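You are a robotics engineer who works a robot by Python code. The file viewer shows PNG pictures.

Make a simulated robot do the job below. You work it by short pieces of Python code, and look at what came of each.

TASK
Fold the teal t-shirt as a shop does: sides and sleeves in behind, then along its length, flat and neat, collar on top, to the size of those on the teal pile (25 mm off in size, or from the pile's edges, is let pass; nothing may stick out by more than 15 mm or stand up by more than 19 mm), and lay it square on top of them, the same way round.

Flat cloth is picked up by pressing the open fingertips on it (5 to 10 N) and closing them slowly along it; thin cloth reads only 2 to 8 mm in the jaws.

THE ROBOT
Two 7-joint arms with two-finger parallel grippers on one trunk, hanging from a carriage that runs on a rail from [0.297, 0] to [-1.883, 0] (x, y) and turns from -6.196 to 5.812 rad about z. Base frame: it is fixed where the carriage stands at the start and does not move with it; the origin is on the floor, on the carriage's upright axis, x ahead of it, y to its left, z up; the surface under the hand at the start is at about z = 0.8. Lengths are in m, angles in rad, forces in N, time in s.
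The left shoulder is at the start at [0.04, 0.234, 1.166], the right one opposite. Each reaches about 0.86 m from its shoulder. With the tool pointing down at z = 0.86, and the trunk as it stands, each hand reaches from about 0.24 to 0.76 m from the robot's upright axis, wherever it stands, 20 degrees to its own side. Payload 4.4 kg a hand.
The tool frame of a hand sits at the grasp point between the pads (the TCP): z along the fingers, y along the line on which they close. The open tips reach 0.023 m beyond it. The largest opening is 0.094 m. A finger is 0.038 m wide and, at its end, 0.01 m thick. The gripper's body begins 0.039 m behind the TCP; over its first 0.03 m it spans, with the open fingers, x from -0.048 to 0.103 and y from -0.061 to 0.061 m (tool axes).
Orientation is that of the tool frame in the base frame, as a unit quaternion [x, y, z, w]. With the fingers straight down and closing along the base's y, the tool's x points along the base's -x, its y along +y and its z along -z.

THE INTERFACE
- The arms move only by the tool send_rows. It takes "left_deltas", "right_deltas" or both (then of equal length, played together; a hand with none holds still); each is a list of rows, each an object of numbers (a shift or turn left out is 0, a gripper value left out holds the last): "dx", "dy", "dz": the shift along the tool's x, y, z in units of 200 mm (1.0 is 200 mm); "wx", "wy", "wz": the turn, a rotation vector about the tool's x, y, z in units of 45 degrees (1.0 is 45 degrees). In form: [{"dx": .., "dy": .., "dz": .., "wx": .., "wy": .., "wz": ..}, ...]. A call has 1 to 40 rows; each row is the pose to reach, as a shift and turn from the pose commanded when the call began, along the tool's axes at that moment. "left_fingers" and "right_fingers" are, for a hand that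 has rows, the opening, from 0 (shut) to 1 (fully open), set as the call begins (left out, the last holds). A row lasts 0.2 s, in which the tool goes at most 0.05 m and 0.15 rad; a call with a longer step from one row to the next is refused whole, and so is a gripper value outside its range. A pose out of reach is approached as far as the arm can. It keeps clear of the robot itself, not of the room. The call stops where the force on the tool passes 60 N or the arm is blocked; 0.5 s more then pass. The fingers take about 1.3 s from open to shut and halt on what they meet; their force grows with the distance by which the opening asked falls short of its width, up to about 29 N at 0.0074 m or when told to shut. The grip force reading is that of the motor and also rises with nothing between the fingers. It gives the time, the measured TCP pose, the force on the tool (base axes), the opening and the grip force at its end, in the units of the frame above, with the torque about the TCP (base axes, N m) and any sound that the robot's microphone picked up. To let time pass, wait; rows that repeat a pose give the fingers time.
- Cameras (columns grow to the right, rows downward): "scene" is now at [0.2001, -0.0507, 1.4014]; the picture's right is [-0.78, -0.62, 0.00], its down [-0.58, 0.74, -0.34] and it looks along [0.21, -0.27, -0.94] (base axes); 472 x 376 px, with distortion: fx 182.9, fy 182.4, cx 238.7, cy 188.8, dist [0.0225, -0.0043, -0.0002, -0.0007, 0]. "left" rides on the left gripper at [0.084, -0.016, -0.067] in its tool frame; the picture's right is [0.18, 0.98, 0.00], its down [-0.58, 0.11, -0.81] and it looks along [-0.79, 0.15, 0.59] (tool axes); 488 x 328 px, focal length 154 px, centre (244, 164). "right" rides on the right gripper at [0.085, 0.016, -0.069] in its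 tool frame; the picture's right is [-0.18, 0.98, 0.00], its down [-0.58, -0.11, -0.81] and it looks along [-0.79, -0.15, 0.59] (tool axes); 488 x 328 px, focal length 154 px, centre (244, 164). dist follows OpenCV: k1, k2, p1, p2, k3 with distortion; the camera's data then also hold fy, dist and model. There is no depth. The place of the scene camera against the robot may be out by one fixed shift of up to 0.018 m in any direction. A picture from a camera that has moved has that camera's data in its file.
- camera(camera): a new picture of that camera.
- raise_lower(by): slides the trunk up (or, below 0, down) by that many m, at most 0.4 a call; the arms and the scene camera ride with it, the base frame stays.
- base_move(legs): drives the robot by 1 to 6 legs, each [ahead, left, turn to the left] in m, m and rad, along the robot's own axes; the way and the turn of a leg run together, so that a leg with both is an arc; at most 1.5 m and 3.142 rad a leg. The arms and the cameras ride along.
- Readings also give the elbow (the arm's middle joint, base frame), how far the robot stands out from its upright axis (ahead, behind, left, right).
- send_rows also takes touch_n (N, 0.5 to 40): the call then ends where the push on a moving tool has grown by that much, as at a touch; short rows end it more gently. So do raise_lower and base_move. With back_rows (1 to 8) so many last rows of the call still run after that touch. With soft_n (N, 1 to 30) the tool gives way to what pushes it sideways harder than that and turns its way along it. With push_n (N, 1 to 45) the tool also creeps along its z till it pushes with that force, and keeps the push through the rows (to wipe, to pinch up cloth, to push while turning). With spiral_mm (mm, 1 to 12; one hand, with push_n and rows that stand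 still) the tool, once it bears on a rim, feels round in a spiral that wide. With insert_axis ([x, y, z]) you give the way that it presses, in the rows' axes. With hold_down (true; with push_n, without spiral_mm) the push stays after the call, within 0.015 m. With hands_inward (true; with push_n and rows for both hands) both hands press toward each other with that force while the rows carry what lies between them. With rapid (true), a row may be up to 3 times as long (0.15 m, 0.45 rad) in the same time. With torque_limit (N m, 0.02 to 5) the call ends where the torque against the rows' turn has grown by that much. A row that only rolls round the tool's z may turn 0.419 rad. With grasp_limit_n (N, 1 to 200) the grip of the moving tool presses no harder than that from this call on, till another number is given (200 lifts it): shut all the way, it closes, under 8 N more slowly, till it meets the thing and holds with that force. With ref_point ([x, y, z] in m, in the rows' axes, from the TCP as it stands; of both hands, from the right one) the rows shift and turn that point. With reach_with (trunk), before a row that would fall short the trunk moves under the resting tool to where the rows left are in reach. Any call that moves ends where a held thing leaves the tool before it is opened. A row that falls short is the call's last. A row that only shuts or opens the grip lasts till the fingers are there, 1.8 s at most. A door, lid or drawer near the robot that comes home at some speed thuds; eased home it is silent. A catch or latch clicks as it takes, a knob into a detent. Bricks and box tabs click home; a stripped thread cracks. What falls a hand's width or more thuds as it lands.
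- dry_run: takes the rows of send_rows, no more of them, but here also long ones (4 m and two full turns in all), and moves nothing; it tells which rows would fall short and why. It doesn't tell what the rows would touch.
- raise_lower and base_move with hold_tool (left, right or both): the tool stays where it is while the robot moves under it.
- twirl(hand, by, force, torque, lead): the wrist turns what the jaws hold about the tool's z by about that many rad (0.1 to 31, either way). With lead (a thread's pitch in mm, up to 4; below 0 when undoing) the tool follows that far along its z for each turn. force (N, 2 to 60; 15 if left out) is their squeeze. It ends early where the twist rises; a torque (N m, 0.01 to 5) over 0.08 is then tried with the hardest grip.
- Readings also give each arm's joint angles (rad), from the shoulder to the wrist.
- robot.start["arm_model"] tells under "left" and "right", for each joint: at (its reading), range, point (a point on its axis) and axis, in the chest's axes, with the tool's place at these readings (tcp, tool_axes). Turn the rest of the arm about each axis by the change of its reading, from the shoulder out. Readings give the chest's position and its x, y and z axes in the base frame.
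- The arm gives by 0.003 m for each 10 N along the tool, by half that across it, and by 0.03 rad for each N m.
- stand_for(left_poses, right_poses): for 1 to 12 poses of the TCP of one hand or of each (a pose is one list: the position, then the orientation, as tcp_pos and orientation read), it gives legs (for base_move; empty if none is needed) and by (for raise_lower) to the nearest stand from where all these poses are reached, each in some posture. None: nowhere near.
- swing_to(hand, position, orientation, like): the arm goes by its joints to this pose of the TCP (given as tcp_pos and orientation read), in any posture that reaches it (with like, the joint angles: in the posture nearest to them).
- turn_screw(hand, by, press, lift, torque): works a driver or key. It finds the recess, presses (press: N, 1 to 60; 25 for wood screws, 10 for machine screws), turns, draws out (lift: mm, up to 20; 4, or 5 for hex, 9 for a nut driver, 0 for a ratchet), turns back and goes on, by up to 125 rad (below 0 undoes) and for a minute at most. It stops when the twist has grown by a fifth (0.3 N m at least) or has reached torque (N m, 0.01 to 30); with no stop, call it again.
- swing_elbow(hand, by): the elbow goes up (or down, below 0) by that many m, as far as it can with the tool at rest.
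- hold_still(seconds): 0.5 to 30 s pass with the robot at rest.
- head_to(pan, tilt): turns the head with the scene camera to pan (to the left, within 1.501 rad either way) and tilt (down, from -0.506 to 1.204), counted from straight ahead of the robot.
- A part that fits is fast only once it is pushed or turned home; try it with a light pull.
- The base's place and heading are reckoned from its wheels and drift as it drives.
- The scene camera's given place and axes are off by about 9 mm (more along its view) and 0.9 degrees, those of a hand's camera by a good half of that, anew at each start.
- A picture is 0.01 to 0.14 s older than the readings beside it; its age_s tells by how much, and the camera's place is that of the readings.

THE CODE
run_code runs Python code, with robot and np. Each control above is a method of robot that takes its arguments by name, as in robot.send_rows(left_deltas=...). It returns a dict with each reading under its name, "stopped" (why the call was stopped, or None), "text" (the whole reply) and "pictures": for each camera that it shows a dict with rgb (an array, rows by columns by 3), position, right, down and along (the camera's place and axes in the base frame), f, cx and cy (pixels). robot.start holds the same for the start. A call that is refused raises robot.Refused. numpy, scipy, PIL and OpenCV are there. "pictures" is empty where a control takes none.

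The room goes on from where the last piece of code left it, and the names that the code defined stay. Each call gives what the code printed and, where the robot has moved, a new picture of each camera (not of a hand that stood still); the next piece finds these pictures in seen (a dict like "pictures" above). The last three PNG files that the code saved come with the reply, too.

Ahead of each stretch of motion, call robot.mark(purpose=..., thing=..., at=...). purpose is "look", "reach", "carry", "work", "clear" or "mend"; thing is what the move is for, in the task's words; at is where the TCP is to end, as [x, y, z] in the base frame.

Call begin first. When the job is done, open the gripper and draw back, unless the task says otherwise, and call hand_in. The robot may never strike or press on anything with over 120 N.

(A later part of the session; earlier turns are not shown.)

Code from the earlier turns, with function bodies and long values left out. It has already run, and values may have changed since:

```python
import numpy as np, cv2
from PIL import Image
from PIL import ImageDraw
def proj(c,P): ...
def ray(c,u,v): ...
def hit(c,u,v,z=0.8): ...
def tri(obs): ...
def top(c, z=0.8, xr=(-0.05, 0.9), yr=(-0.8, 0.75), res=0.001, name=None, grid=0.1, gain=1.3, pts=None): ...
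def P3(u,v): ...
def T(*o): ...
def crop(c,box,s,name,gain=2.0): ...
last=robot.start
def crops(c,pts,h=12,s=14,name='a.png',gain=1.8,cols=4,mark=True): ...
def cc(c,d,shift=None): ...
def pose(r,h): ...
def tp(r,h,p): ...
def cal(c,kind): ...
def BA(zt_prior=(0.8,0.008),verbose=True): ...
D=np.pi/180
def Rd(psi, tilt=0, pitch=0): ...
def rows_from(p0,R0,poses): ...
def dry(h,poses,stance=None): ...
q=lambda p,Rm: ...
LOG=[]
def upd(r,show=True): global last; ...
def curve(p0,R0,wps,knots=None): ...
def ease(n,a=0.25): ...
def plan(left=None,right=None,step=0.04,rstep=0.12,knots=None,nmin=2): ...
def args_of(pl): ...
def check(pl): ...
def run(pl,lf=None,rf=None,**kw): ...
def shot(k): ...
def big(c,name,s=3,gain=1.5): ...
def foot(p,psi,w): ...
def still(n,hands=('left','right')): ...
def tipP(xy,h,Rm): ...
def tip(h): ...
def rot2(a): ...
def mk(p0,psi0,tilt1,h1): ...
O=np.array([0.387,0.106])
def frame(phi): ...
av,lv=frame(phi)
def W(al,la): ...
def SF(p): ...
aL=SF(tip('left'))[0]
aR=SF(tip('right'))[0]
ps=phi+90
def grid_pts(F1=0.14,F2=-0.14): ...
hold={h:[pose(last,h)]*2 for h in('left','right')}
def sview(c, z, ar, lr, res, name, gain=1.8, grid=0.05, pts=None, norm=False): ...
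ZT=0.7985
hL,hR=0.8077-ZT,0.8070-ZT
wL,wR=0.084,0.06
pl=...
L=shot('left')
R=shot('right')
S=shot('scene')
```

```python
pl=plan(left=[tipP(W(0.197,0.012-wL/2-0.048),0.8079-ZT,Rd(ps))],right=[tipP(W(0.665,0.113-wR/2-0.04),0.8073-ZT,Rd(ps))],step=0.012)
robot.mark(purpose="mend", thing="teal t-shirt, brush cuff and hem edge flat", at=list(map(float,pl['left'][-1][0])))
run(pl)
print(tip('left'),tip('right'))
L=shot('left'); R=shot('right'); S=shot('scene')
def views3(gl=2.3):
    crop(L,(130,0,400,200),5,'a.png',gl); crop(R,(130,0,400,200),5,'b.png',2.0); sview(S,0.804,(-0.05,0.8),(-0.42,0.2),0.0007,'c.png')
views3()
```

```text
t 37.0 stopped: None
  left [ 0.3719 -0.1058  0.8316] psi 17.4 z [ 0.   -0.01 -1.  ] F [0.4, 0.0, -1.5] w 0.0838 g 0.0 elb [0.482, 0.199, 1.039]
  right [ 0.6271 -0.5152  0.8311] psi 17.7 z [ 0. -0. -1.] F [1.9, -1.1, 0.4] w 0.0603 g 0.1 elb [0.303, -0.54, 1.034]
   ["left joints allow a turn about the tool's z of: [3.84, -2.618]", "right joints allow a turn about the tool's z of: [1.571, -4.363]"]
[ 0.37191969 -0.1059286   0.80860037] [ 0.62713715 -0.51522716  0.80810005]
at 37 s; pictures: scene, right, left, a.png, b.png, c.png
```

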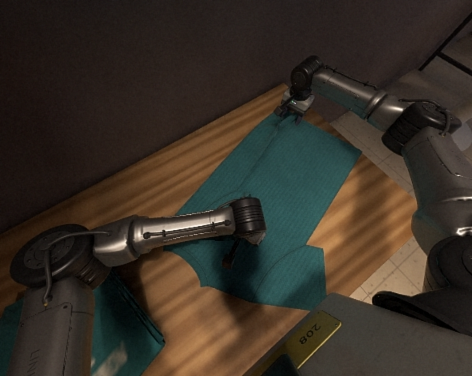

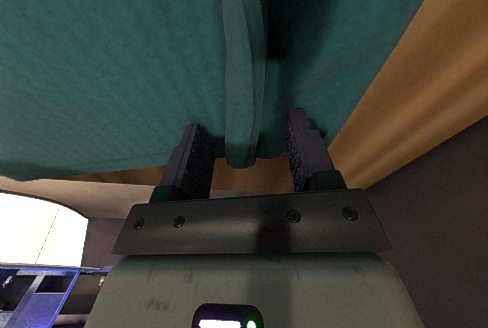

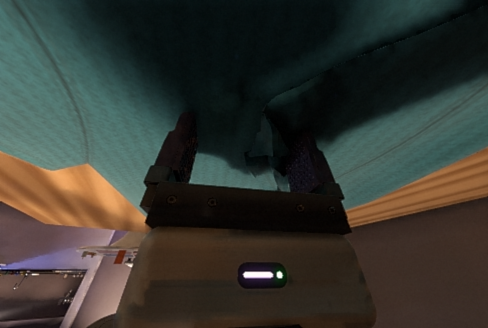

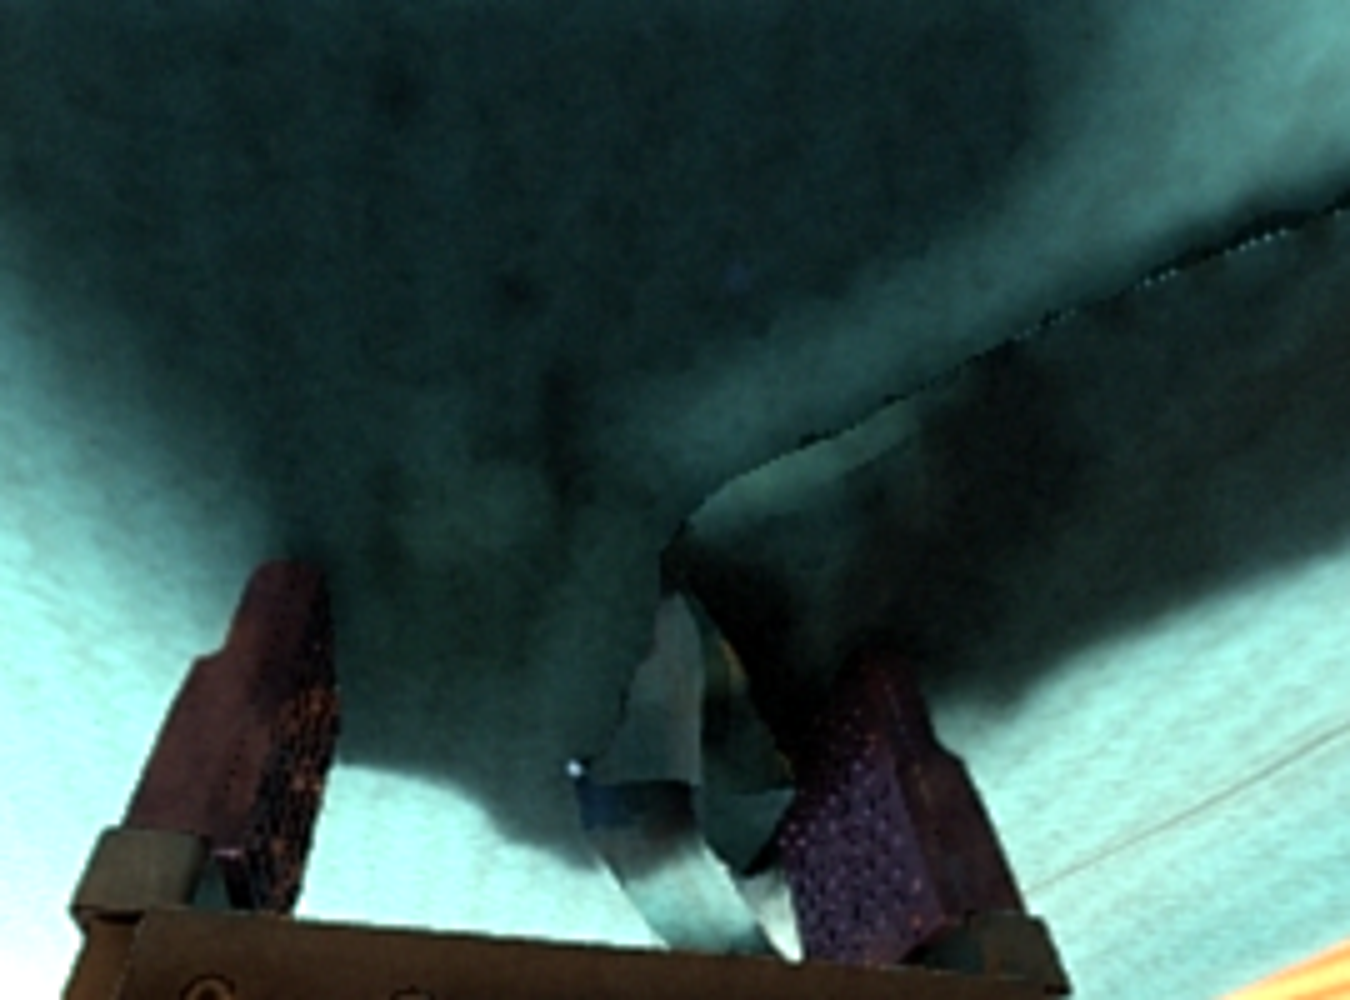

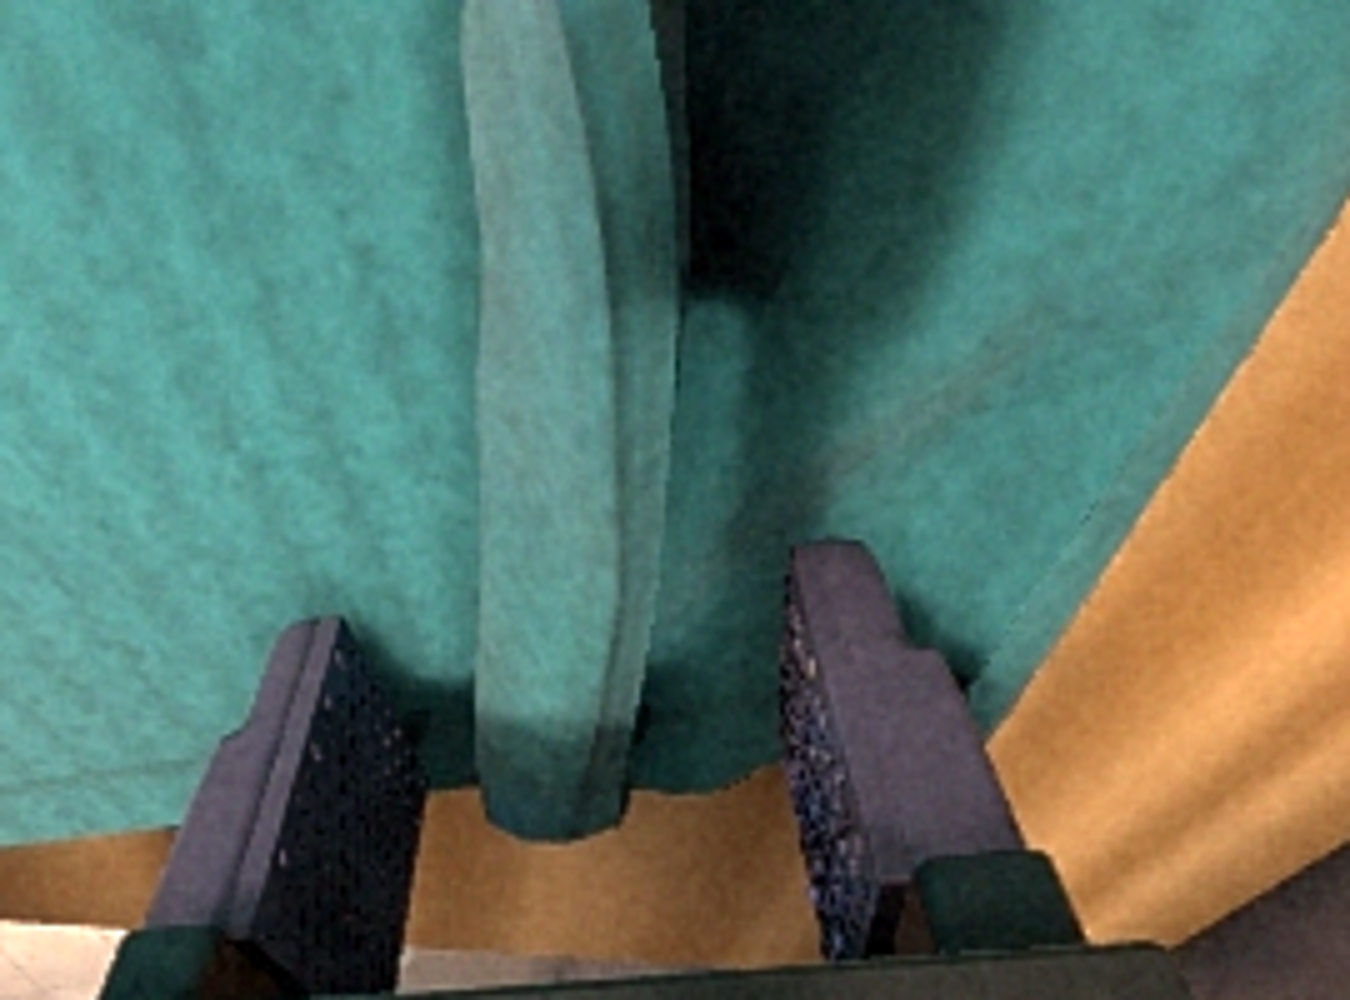

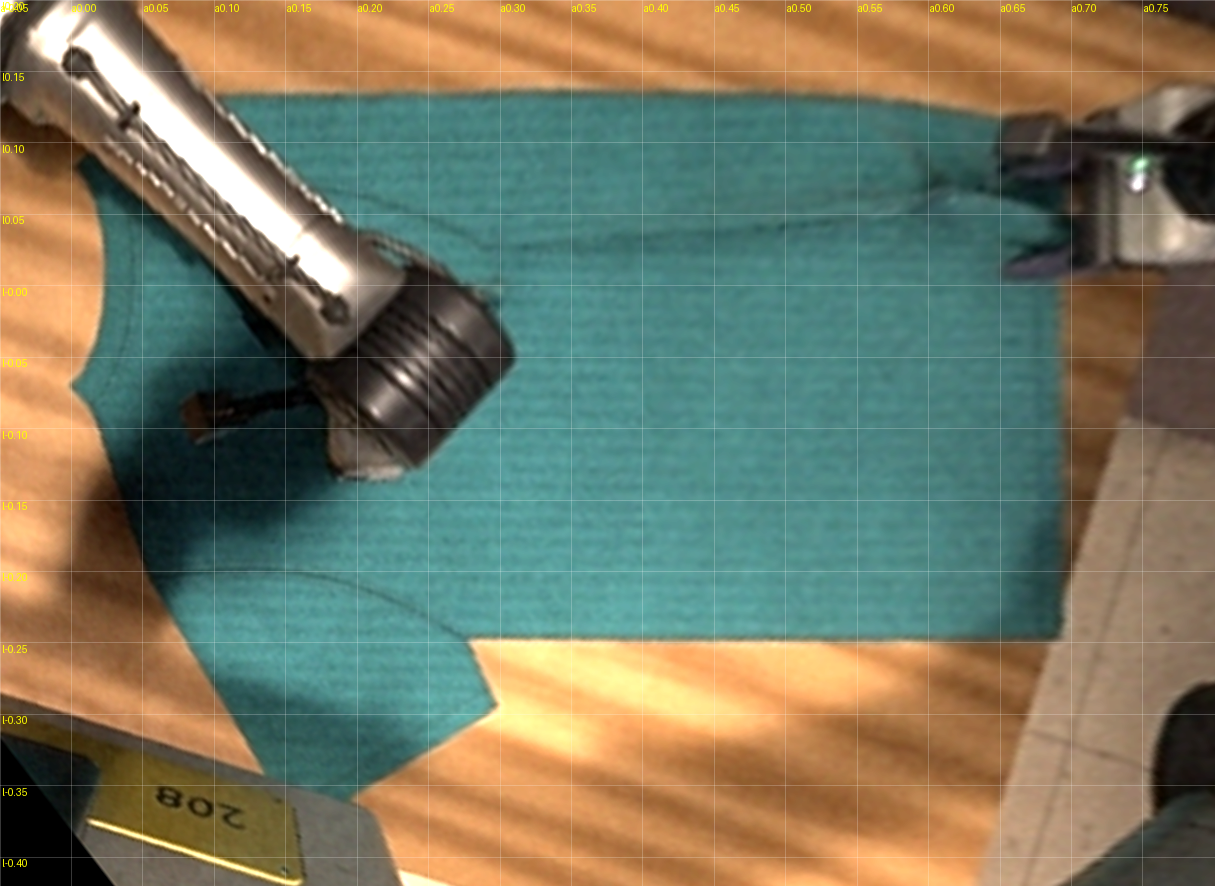

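```python
print([ (r['time'],list(r['pictures'].keys())) for r in LOG])
def lp(i,k): return cal(LOG[i]['pictures'][k],k)
sview(L,0.807,(0.08,0.33),(-0.13,0.15),0.0003,'a.png',norm=True,gain=2)
sview(R,0.807,(0.55,0.75),(-0.02,0.18),0.00025,'b.png',norm=True,gain=1.3)
```

```text
[(3.8, []), (5.9, []), (10.2, []), (11.4, []), (12.9, []), (17.7, []), (21.1, []), (26.5, []), (28.0, []), (31.5, []), (35.6, []), (37.0, [])]
at 37 s; pictures: a.png, b.png
```

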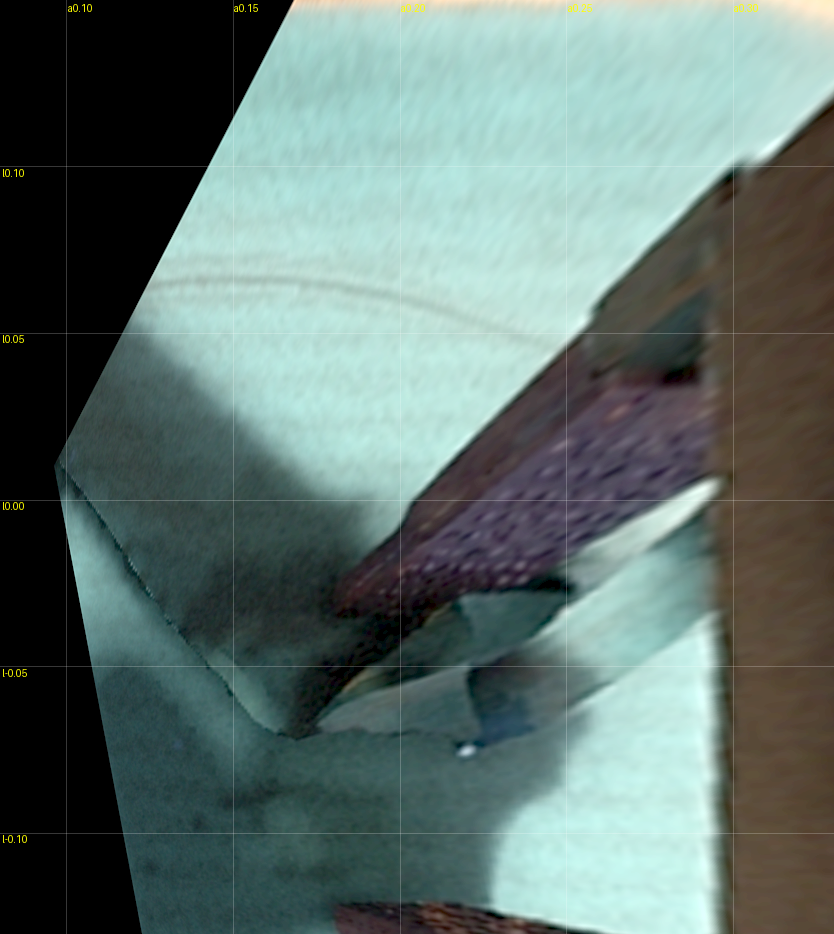

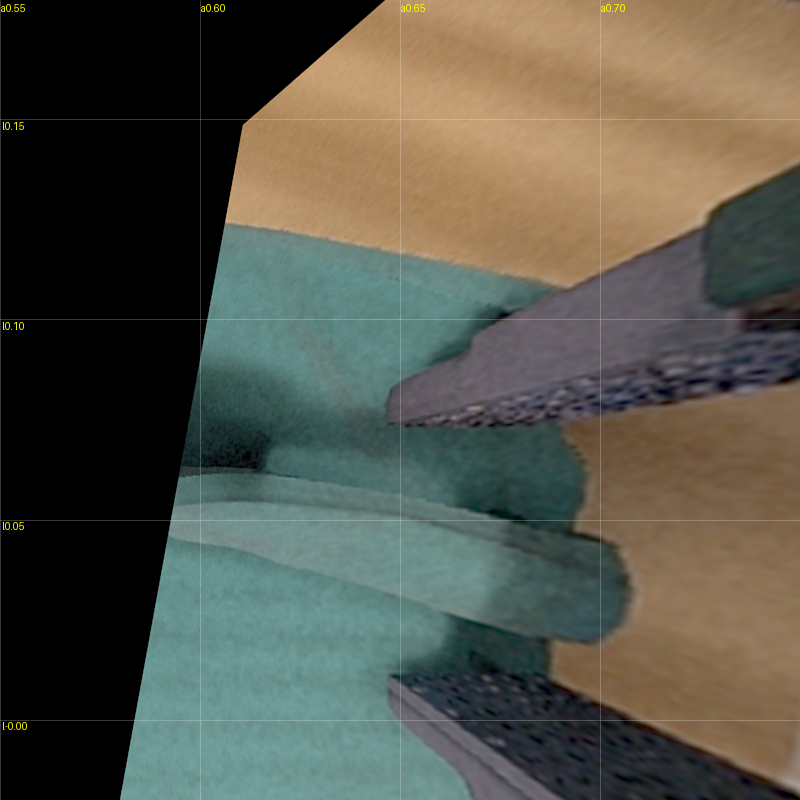

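```python
PICS=[]
def shot(k):
    c=cal(robot.camera(camera=k)['pictures'][k],k); PICS.append((last['time'],k,c)); return c
def snap():
    global L,R,S
    L=shot('left'); R=shot('right'); S=shot('scene')
pl=plan(left=[tipP(W(0.205,-0.118-wL/2),0.8080-ZT,Rd(ps))],right=[tipP(W(0.665,0.114-wR/2),0.8075-ZT,Rd(ps))],step=0.014)
robot.mark(purpose="mend", thing="teal t-shirt, brush cuff flat and slide hem fold back", at=list(map(float,pl['left'][-1][0])))
if check(pl): run(pl)
print(tip('left'),tip('right'))
snap(); views3()
```

```text
8 rows: every row is in reach
t 39.5 stopped: None
  left [ 0.2953 -0.1374  0.831 ] psi 17.5 z [-0.01  0.   -1.  ] F [1.6, 0.0, -0.6] w 0.0838 g 0.0 elb [0.464, 0.142, 1.022]
  right [ 0.6657 -0.5033  0.8307] psi 17.1 z [-0.01  0.   -1.  ] F [-1.5, -2.2, 1.1] w 0.0603 g 0.0 elb [0.342, -0.512, 1.027]
   ["left joints allow a turn about the tool's z of: [4.014, -2.443]", "right joints allow a turn about the tool's z of: [1.571, -4.363]"]
[ 0.29513422 -0.13739259  0.8080006 ] [ 0.66552461 -0.50322764  0.80770078]
at 40 s; pictures: scene, right, left, a.png, b.png, c.png
```

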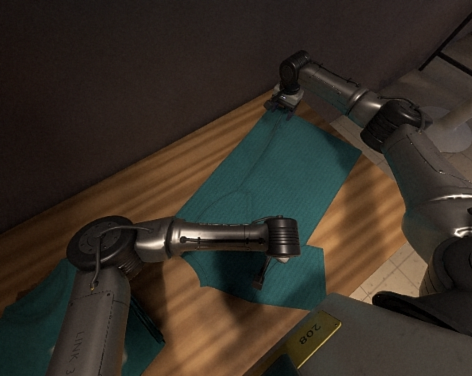

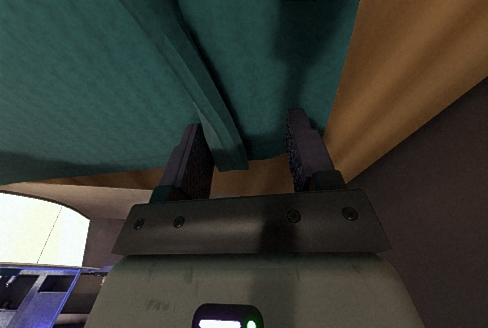

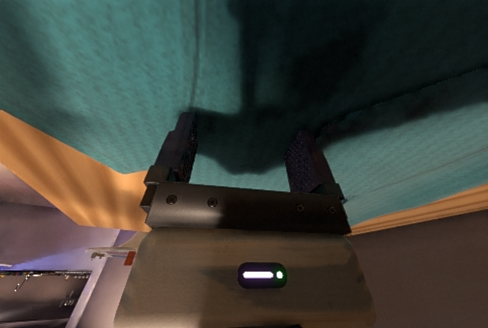

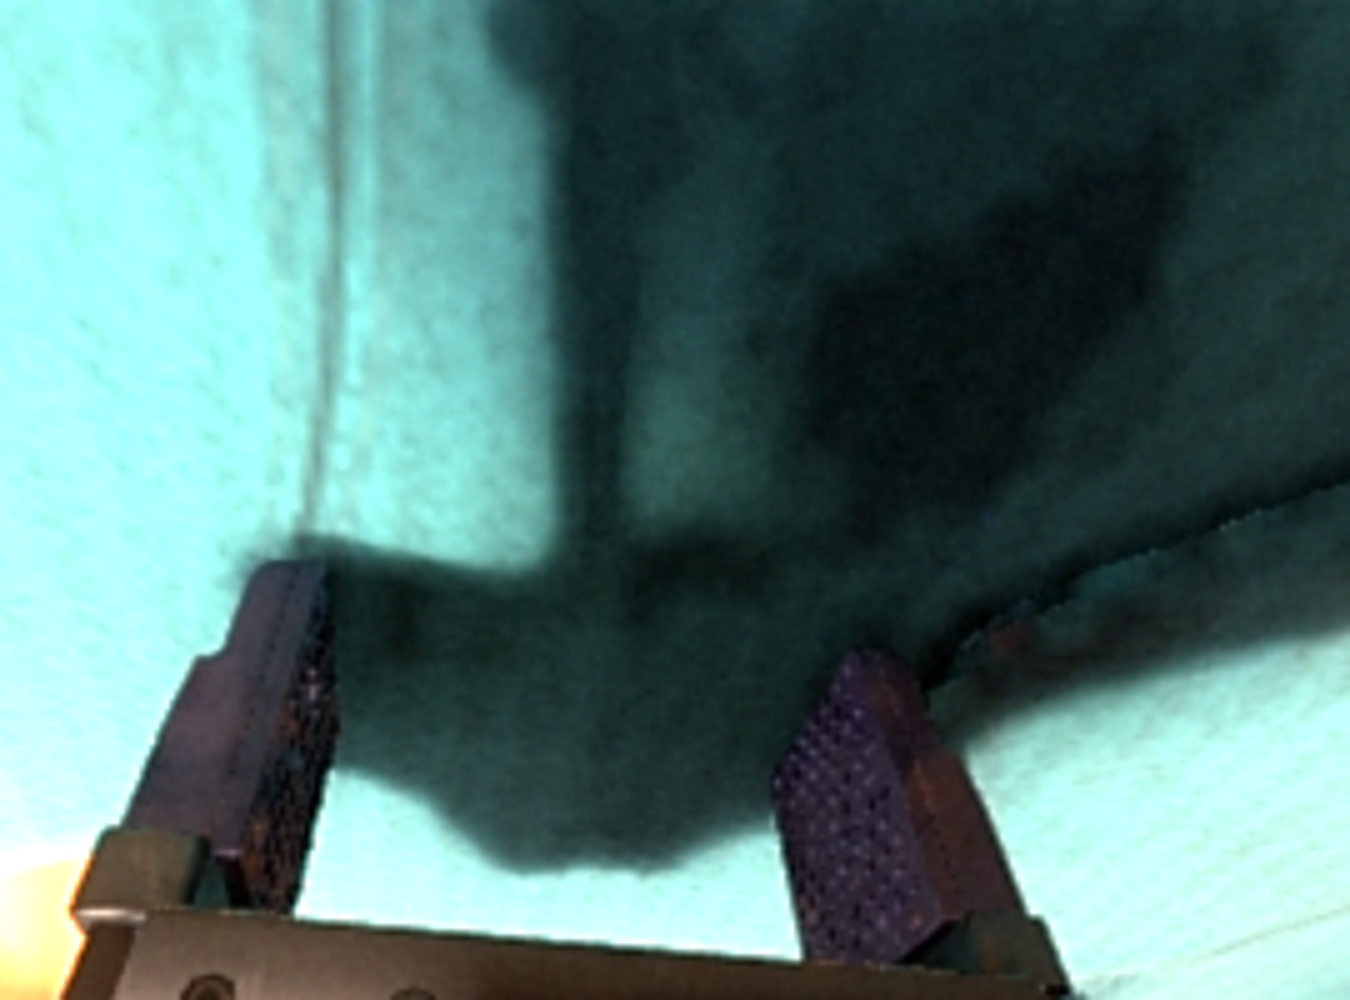

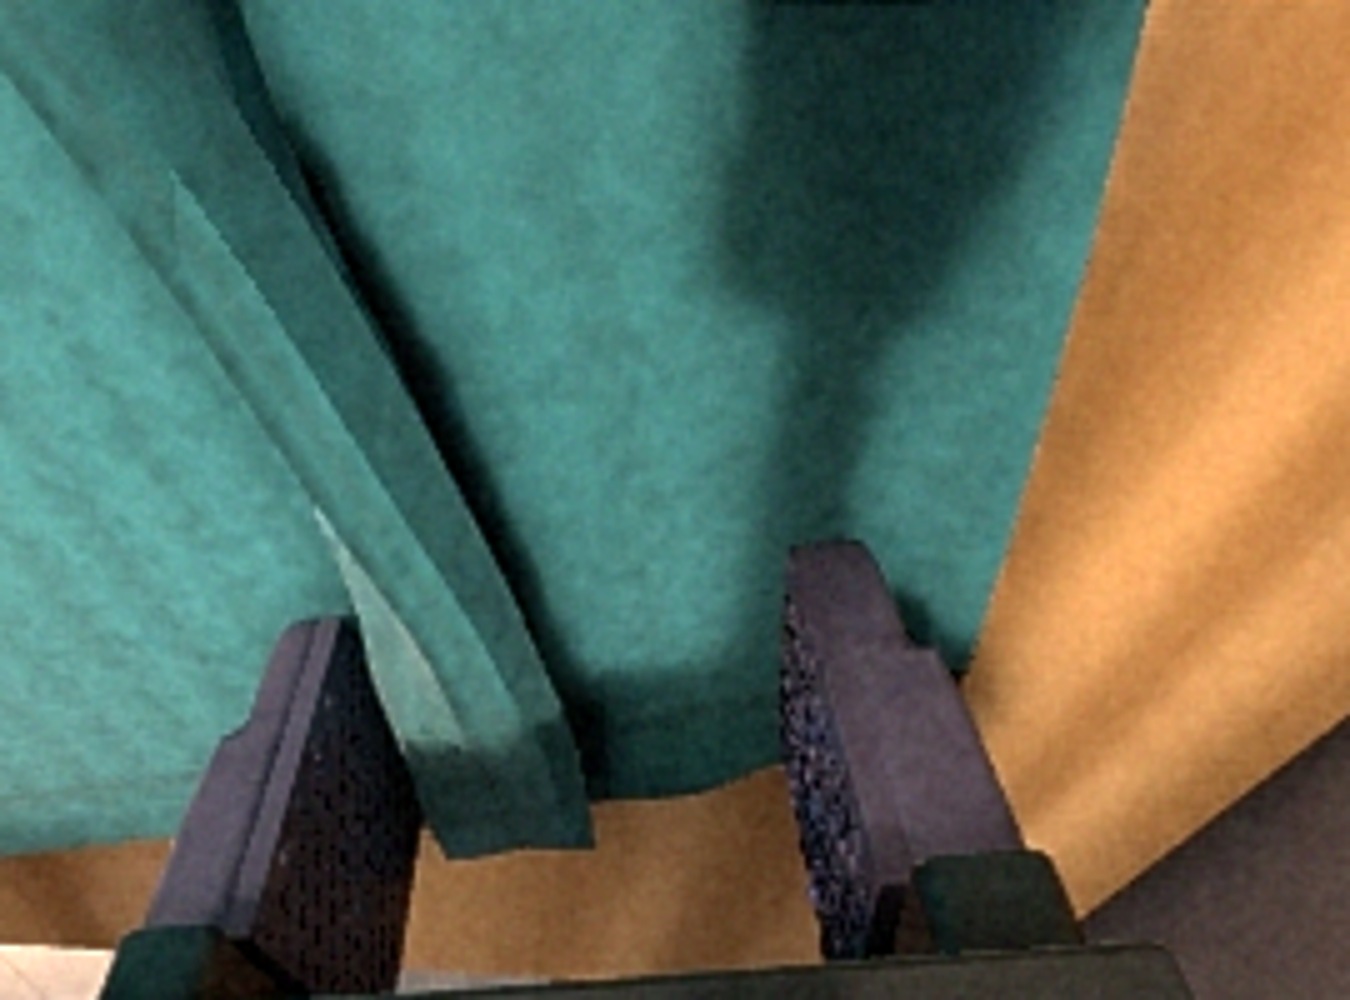

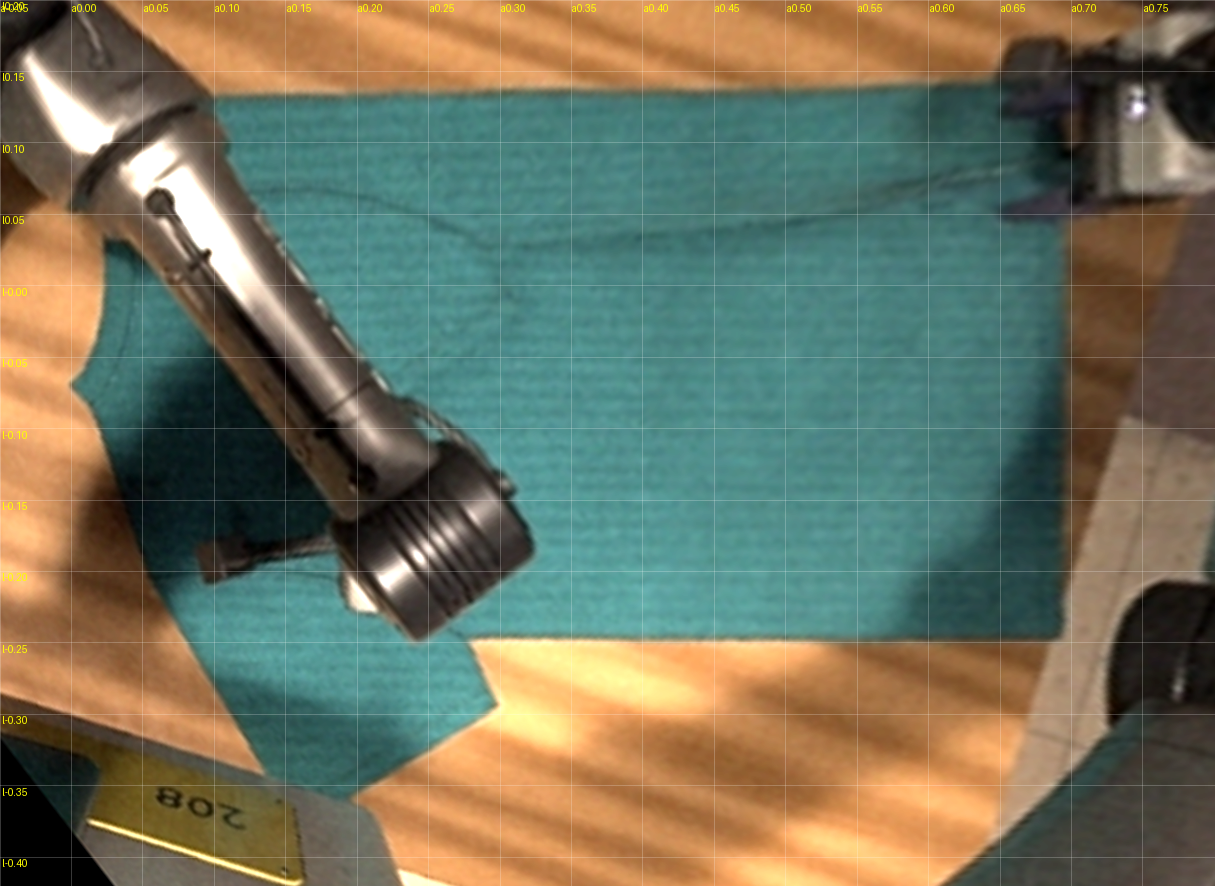

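```python
pl=plan(left=[tipP(W(0.2,-0.175),0.03,Rd(ps)),tipP(W(0.19,-0.19),0.06,Rd(ps))],right=[tipP(W(0.665,0.112-wR/2),0.8125-ZT,Rd(ps)),tipP(W(0.665,0.062-wR/2),0.8115-ZT,Rd(ps))],step=0.014,knots=[0,0.25,1])
robot.mark(purpose="mend", thing="teal t-shirt, brush hem edge flat", at=list(map(float,pl['right'][-1][0])))
if check(pl): run(pl)
print(tip('left'),tip('right'))
snap(); views3()
```

```text
9 rows: every row is in reach
t 41.8 stopped: None
  left [ 0.263  -0.1322  0.8816] psi 17.5 z [ 0.01  0.   -1.  ] F [-0.6, -0.7, -2.3] w 0.0838 g 0.1 elb [0.465, 0.123, 1.038]
  right [ 0.6168 -0.5198  0.834 ] psi 17.1 z [ 0. -0. -1.] F [2.0, -2.4, 0.0] w 0.0603 g 0.1 elb [0.293, -0.547, 1.036]
   ["left joints allow a turn about the tool's z of: [4.189, -2.094]", "right joints allow a turn about the tool's z of: [1.571, -4.363]"]
[ 0.26311876 -0.13211587  0.85860046] [ 0.61683701 -0.51982734  0.81100005]
at 42 s; pictures: scene, right, left, a.png, b.png, c.png
```

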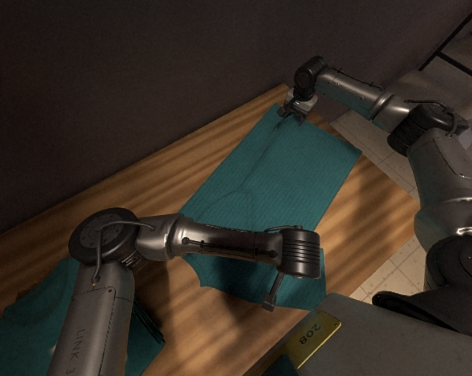

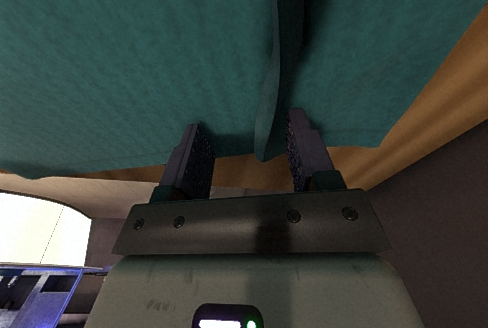

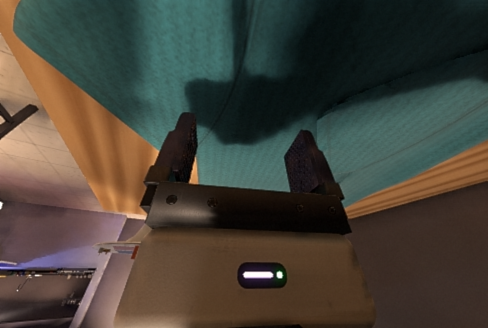

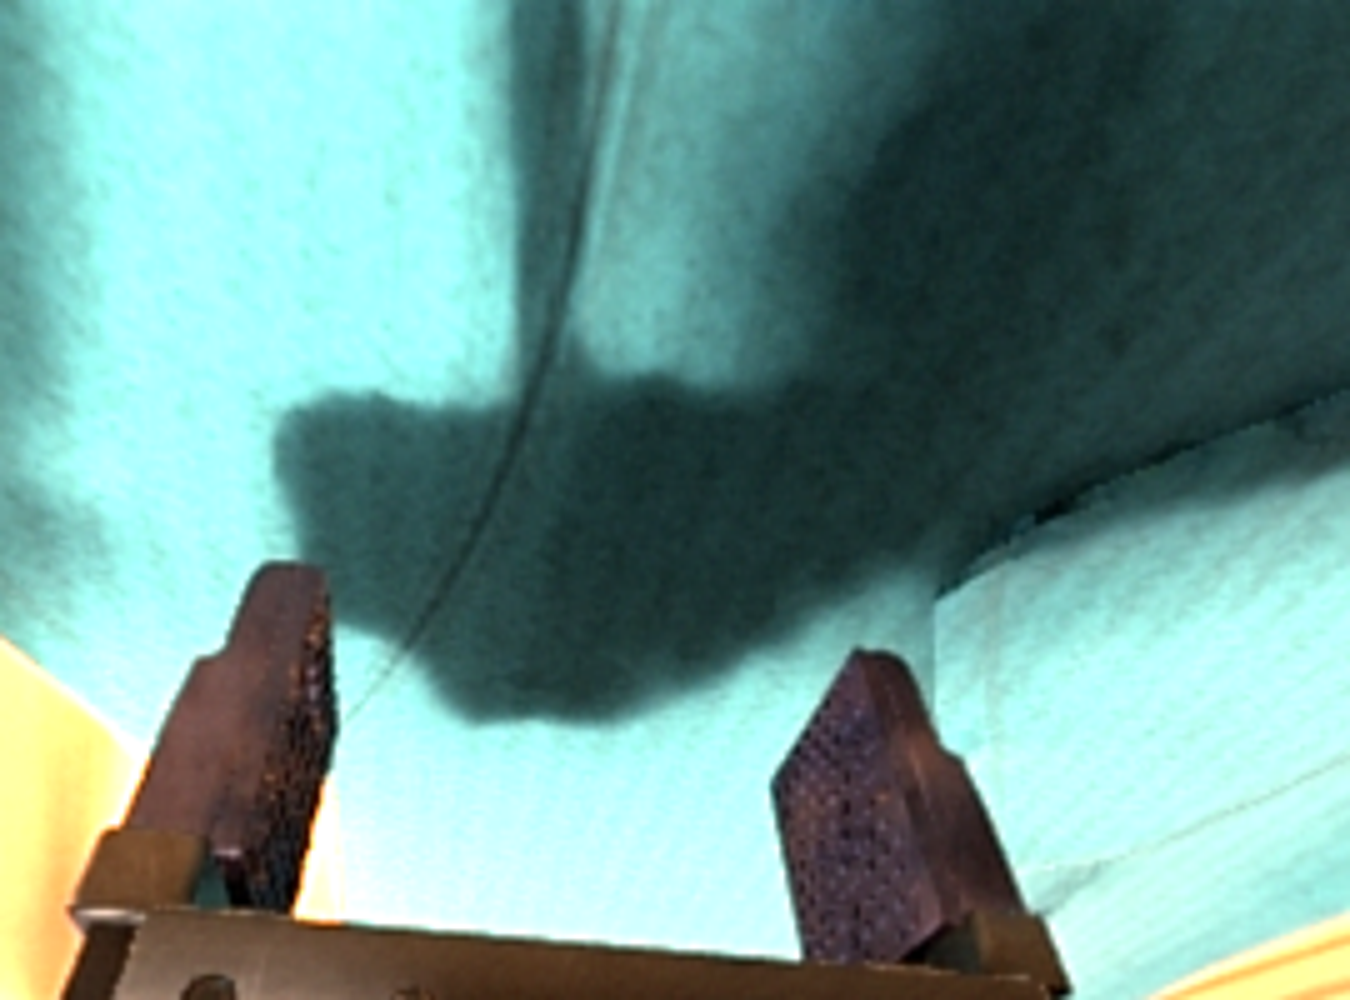

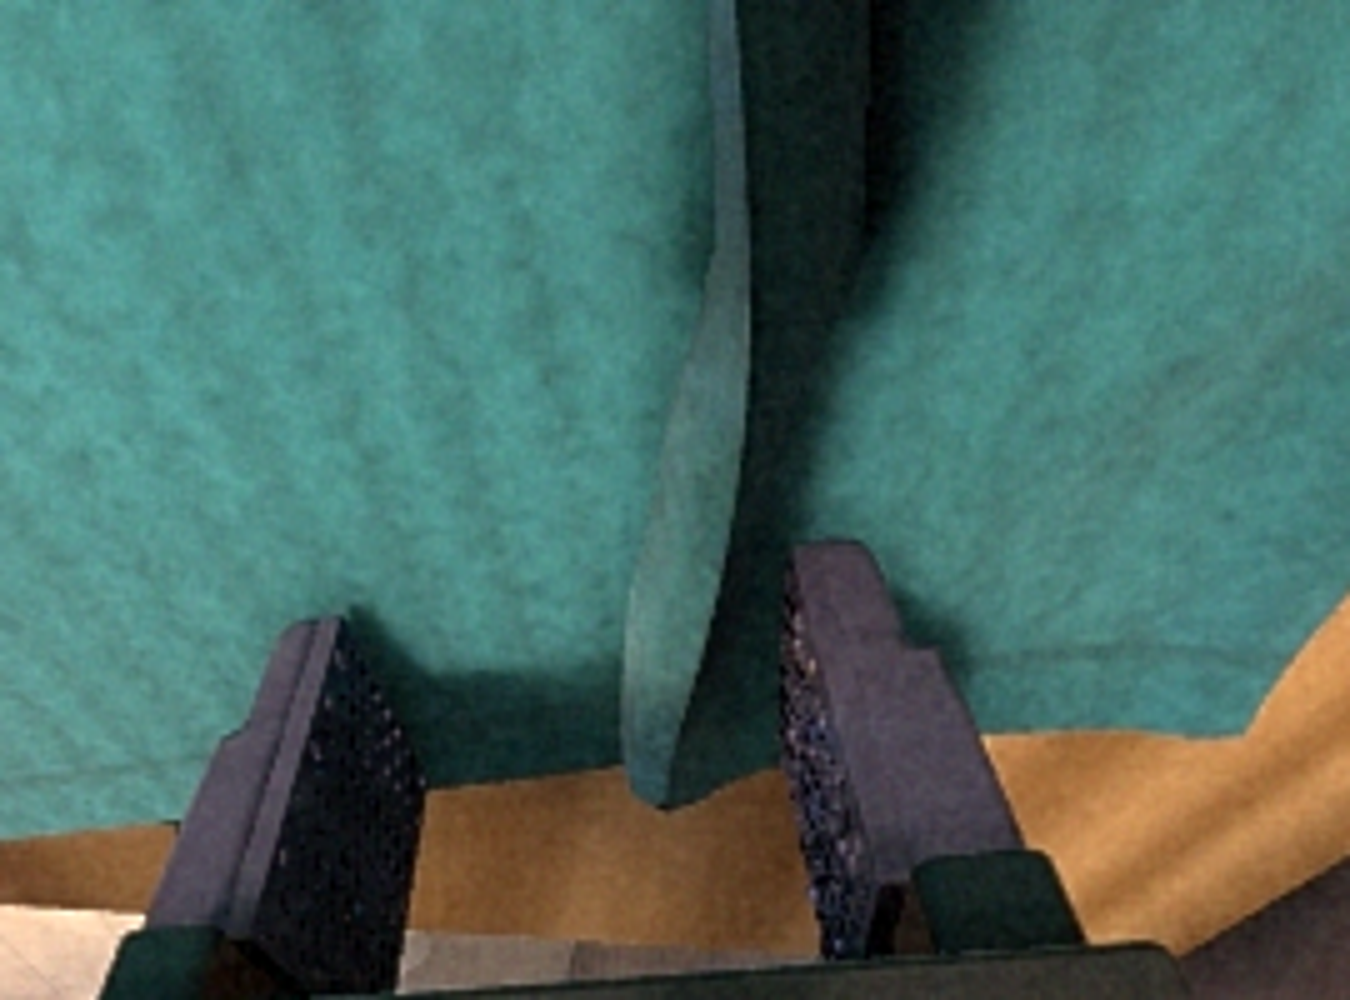

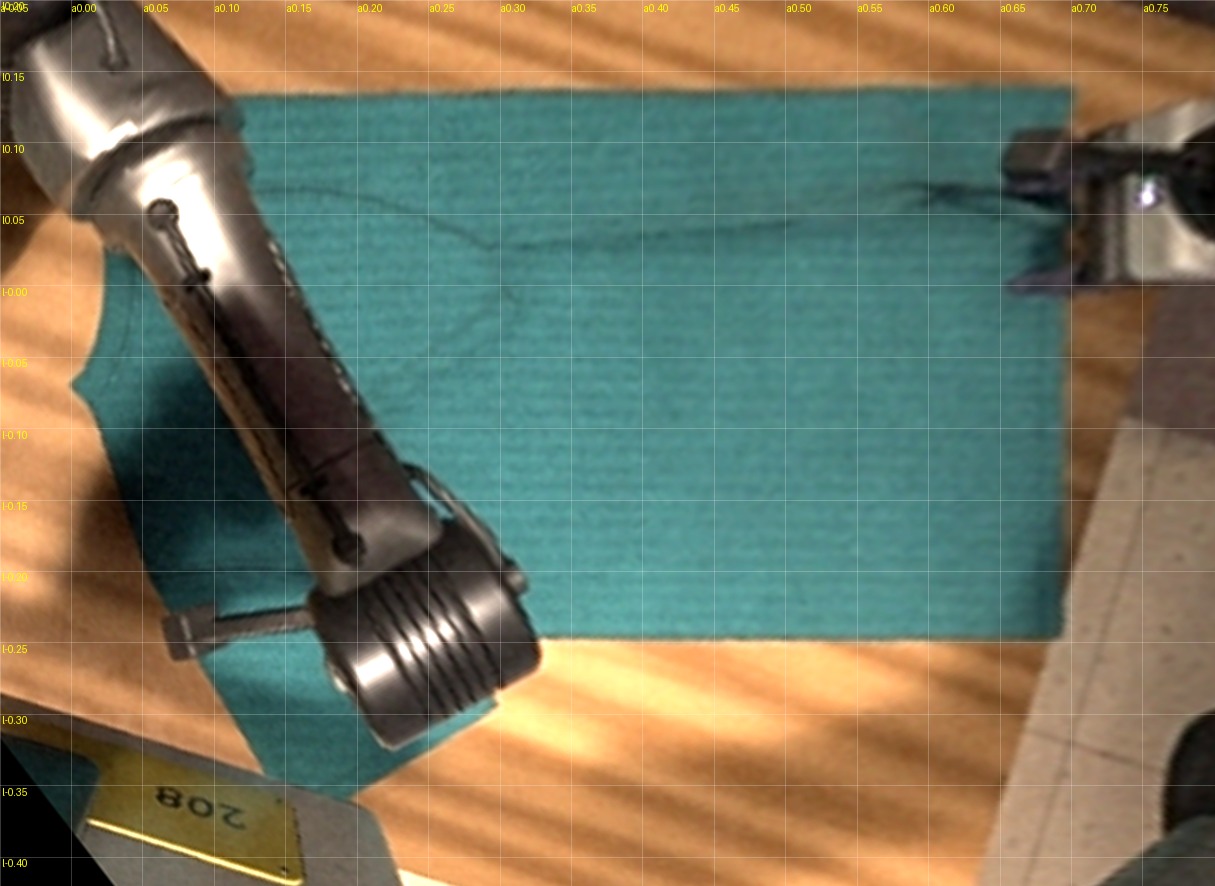

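```python
pl=plan(right=[tipP(W(0.655,0.035-wR/2),0.8105-ZT,Rd(ps)),tipP(W(0.635,0.005-wR/2),0.8105-ZT,Rd(ps)),tipP(W(0.635,-0.06),0.06,Rd(ps))],step=0.014)
robot.mark(purpose="mend", thing="teal t-shirt, brush hem edge flat", at=list(map(float,pl['right'][-1][0])))
if check(pl): run(pl)
snap(); 
sview(R,0.807,(0.5,0.75),(-0.1,0.18),0.0003,'a.png',norm=True,gain=1.3)
sview(L,0.802,(0.05,0.35),(-0.42,-0.02),0.0004,'b.png',norm=True,gain=1.3)
sview(S,0.804,(-0.05,0.8),(-0.42,0.2),0.0007,'c.png')
```

```text
15 rows: every row is in reach
t 45.2 stopped: None
  left [ 0.2627 -0.1322  0.8814] psi 17.5 z [ 0.01  0.   -1.  ] F [-0.5, -0.4, -2.3] w 0.0838 g 0.0 elb [0.465, 0.123, 1.038]
  right [ 0.5189 -0.518   0.8809] psi 17.6 z [ 0. -0. -1.] F [1.1, -0.1, 0.1] w 0.0603 g 0.0 elb [0.207, -0.596, 1.1]
   ["right joints allow a turn about the tool's z of: [1.396, -4.538]"]
at 45 s; pictures: scene, right, a.png, b.png, c.png
```

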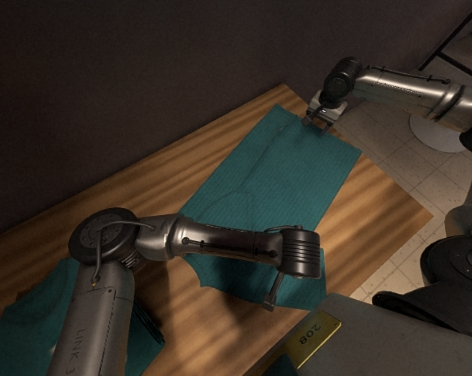

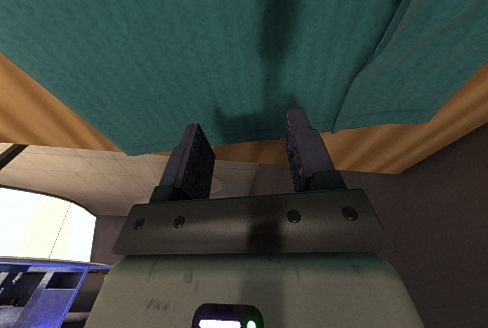

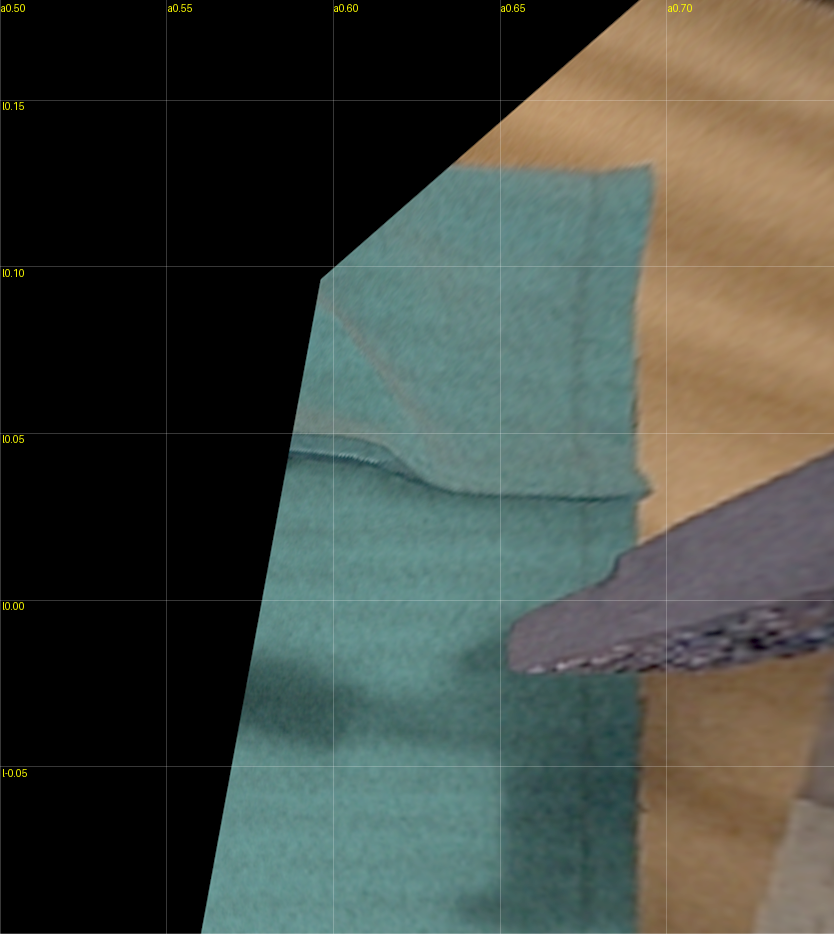

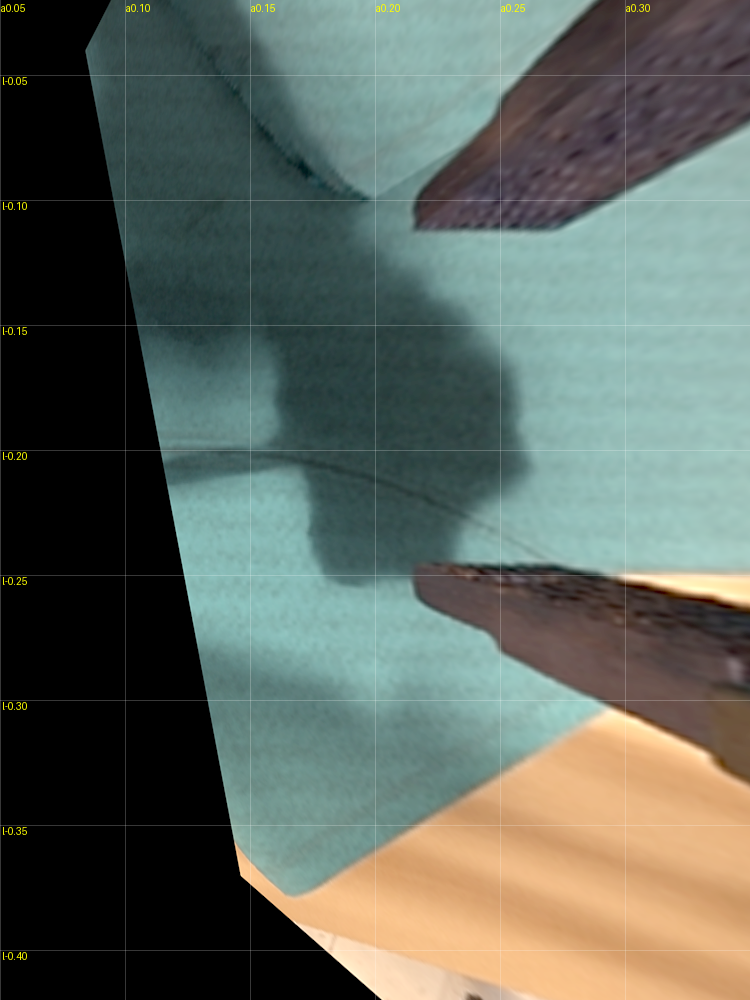

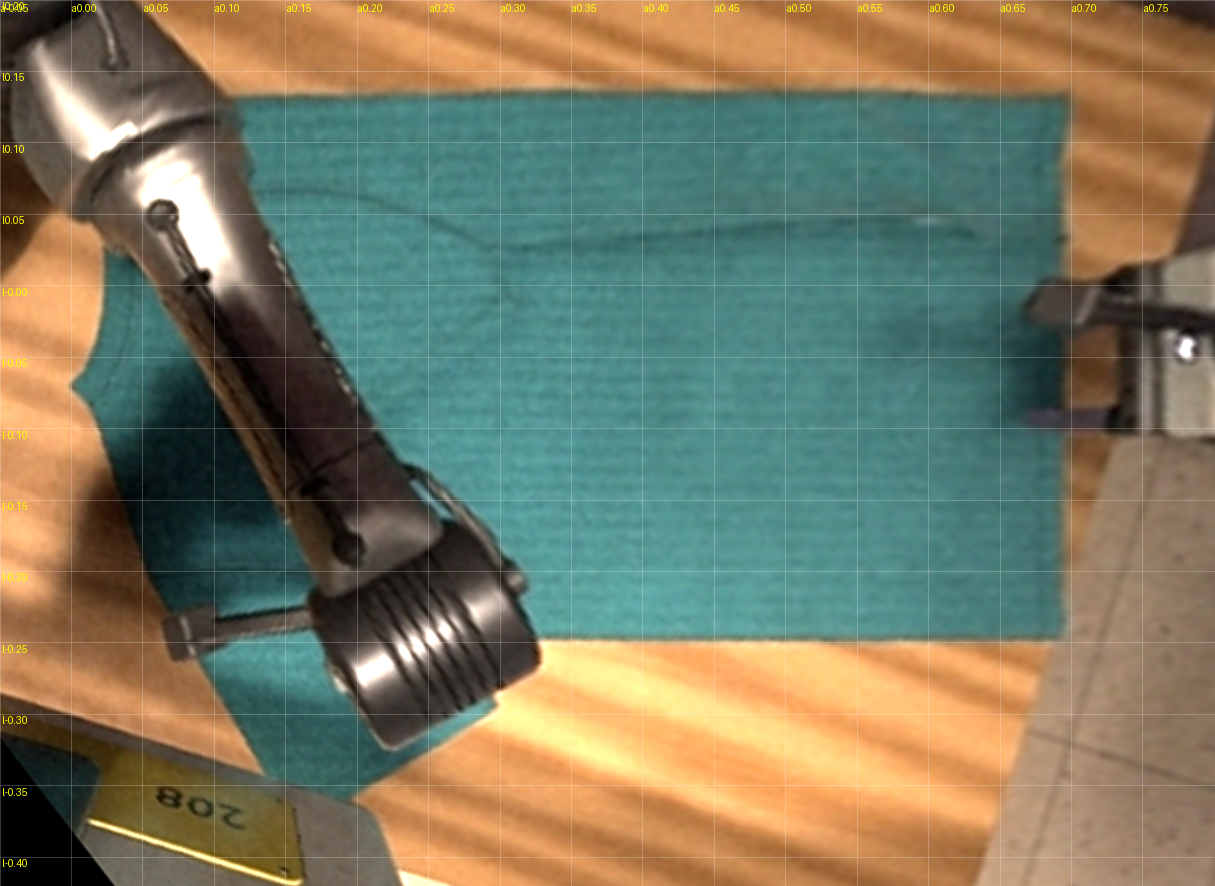

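```python
def foldB_poses(aL,aR,F,mL,mR,ths=(30,60,90,120,145,165),tilt=35,hend=0.018):
    wl=[];wr=[]
    for t in ths:
        c,s=np.cos(t*D),np.sin(t*D); u=t/ths[-1]
        wl.append(tipP(W(aL,F-0.002-(F-mL)*c),0.008+0.008*u+0.86*(F-mL)*s,Rd(ps,-tilt*u)))
        wr.append(tipP(W(aR,F-0.002-(F-mR)*c),0.010+0.006*u+0.85*(F-mR)*s,Rd(ps,-tilt*u)))
    return wl,wr
wl,wr=foldB_poses(0.17,0.66,-0.141,-0.334,-0.208)
LB=[tipP(W(0.17,-0.352),0.05,Rd(ps)),tipP(W(0.17,-0.352),0.003,Rd(ps))]+wl+[tipP(W(0.17,0.14),0.015,Rd(ps))]
RB=[tipP(W(0.66,-0.226),0.05,Rd(ps)),tipP(W(0.66,-0.226),0.003,Rd(ps))]+wr+[tipP(W(0.66,0.0),0.015,Rd(ps))]
import re
def short(t): return t.replace('hand would fall short:','').replace('; with reach_with the robot looks for a place from which the rows are in reach','')[:150]
for stn in [(-0.15,0,0),(-0.1,0,0),(-0.05,0,0),(0,0,0),(0,10,0),(-0.05,10,0),(0,-10,0),(0,0,0.1),(0.03,0,0.15),(0.03,10,0.1)]:
    print(stn); print('  L',short(dry('left',LB,stn))); print('  R',short(dry('right',RB,stn)))
```

```text
(-0.15, 0, 0)
  L left  row 7, 8, 9 (row 7: the arm is stretched; short by 0.008 m and 0.017 rad; no clear posture reaches the last pose from here)
  R right  row 6, 7, 8, 9 (row 6: the arm is stretched; short by 0.036 m and 0.105 rad; no clear posture reaches the last pose from here)
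(-0.1, 0, 0)
  L every row is in reach
  R right  row 7, 8, 9 (row 7: the arm is stretched; short by 0.024 m and 0.07 rad; no clear posture reaches the last pose from here; it does with the too
(-0.05, 0, 0)
  L every row is in reach
  R right  row 8 (row 8: the arm is stretched; short by 0.003 m and 0.017 rad; another posture of the arm reaches the last pose)
(0, 0, 0)
  L left  row 1, 2, 3 (row 1: the arm would meet the robot's body; short by 0.033 m and 0.0 rad; another posture of the arm reaches the last pose)
  R every row is in reach
(0, 10, 0)
  L left  row 1, 2, 3, 4, 5 (row 1: the arm would meet the robot's body; short by 0.066 m and 0.105 rad; another posture of the arm reaches the last pose)
  R every row is in reach
(-0.05, 10, 0)
  L every row is in reach
  R every row is in reach
(0, -10, 0)
  L left  row 2 (row 2: the arm would meet the robot's body; short by 0.045 m and 0.017 rad; another posture of the arm reaches the last pose)
  R every row is in reach
(0, 0, 0.1)
  L every row is in reach
  R every row is in reach
(0.03, 0, 0.15)
  L every row is in reach
  R every row is in reach
(0.03, 10, 0.1)
  L left  row 1, 2, 3 (row 1: the arm would meet the robot's body; short by 0.12 m and 0.122 rad; another posture of the arm reaches the last pose)
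  R every row is in reach
at 45 s; pictures: scene
```

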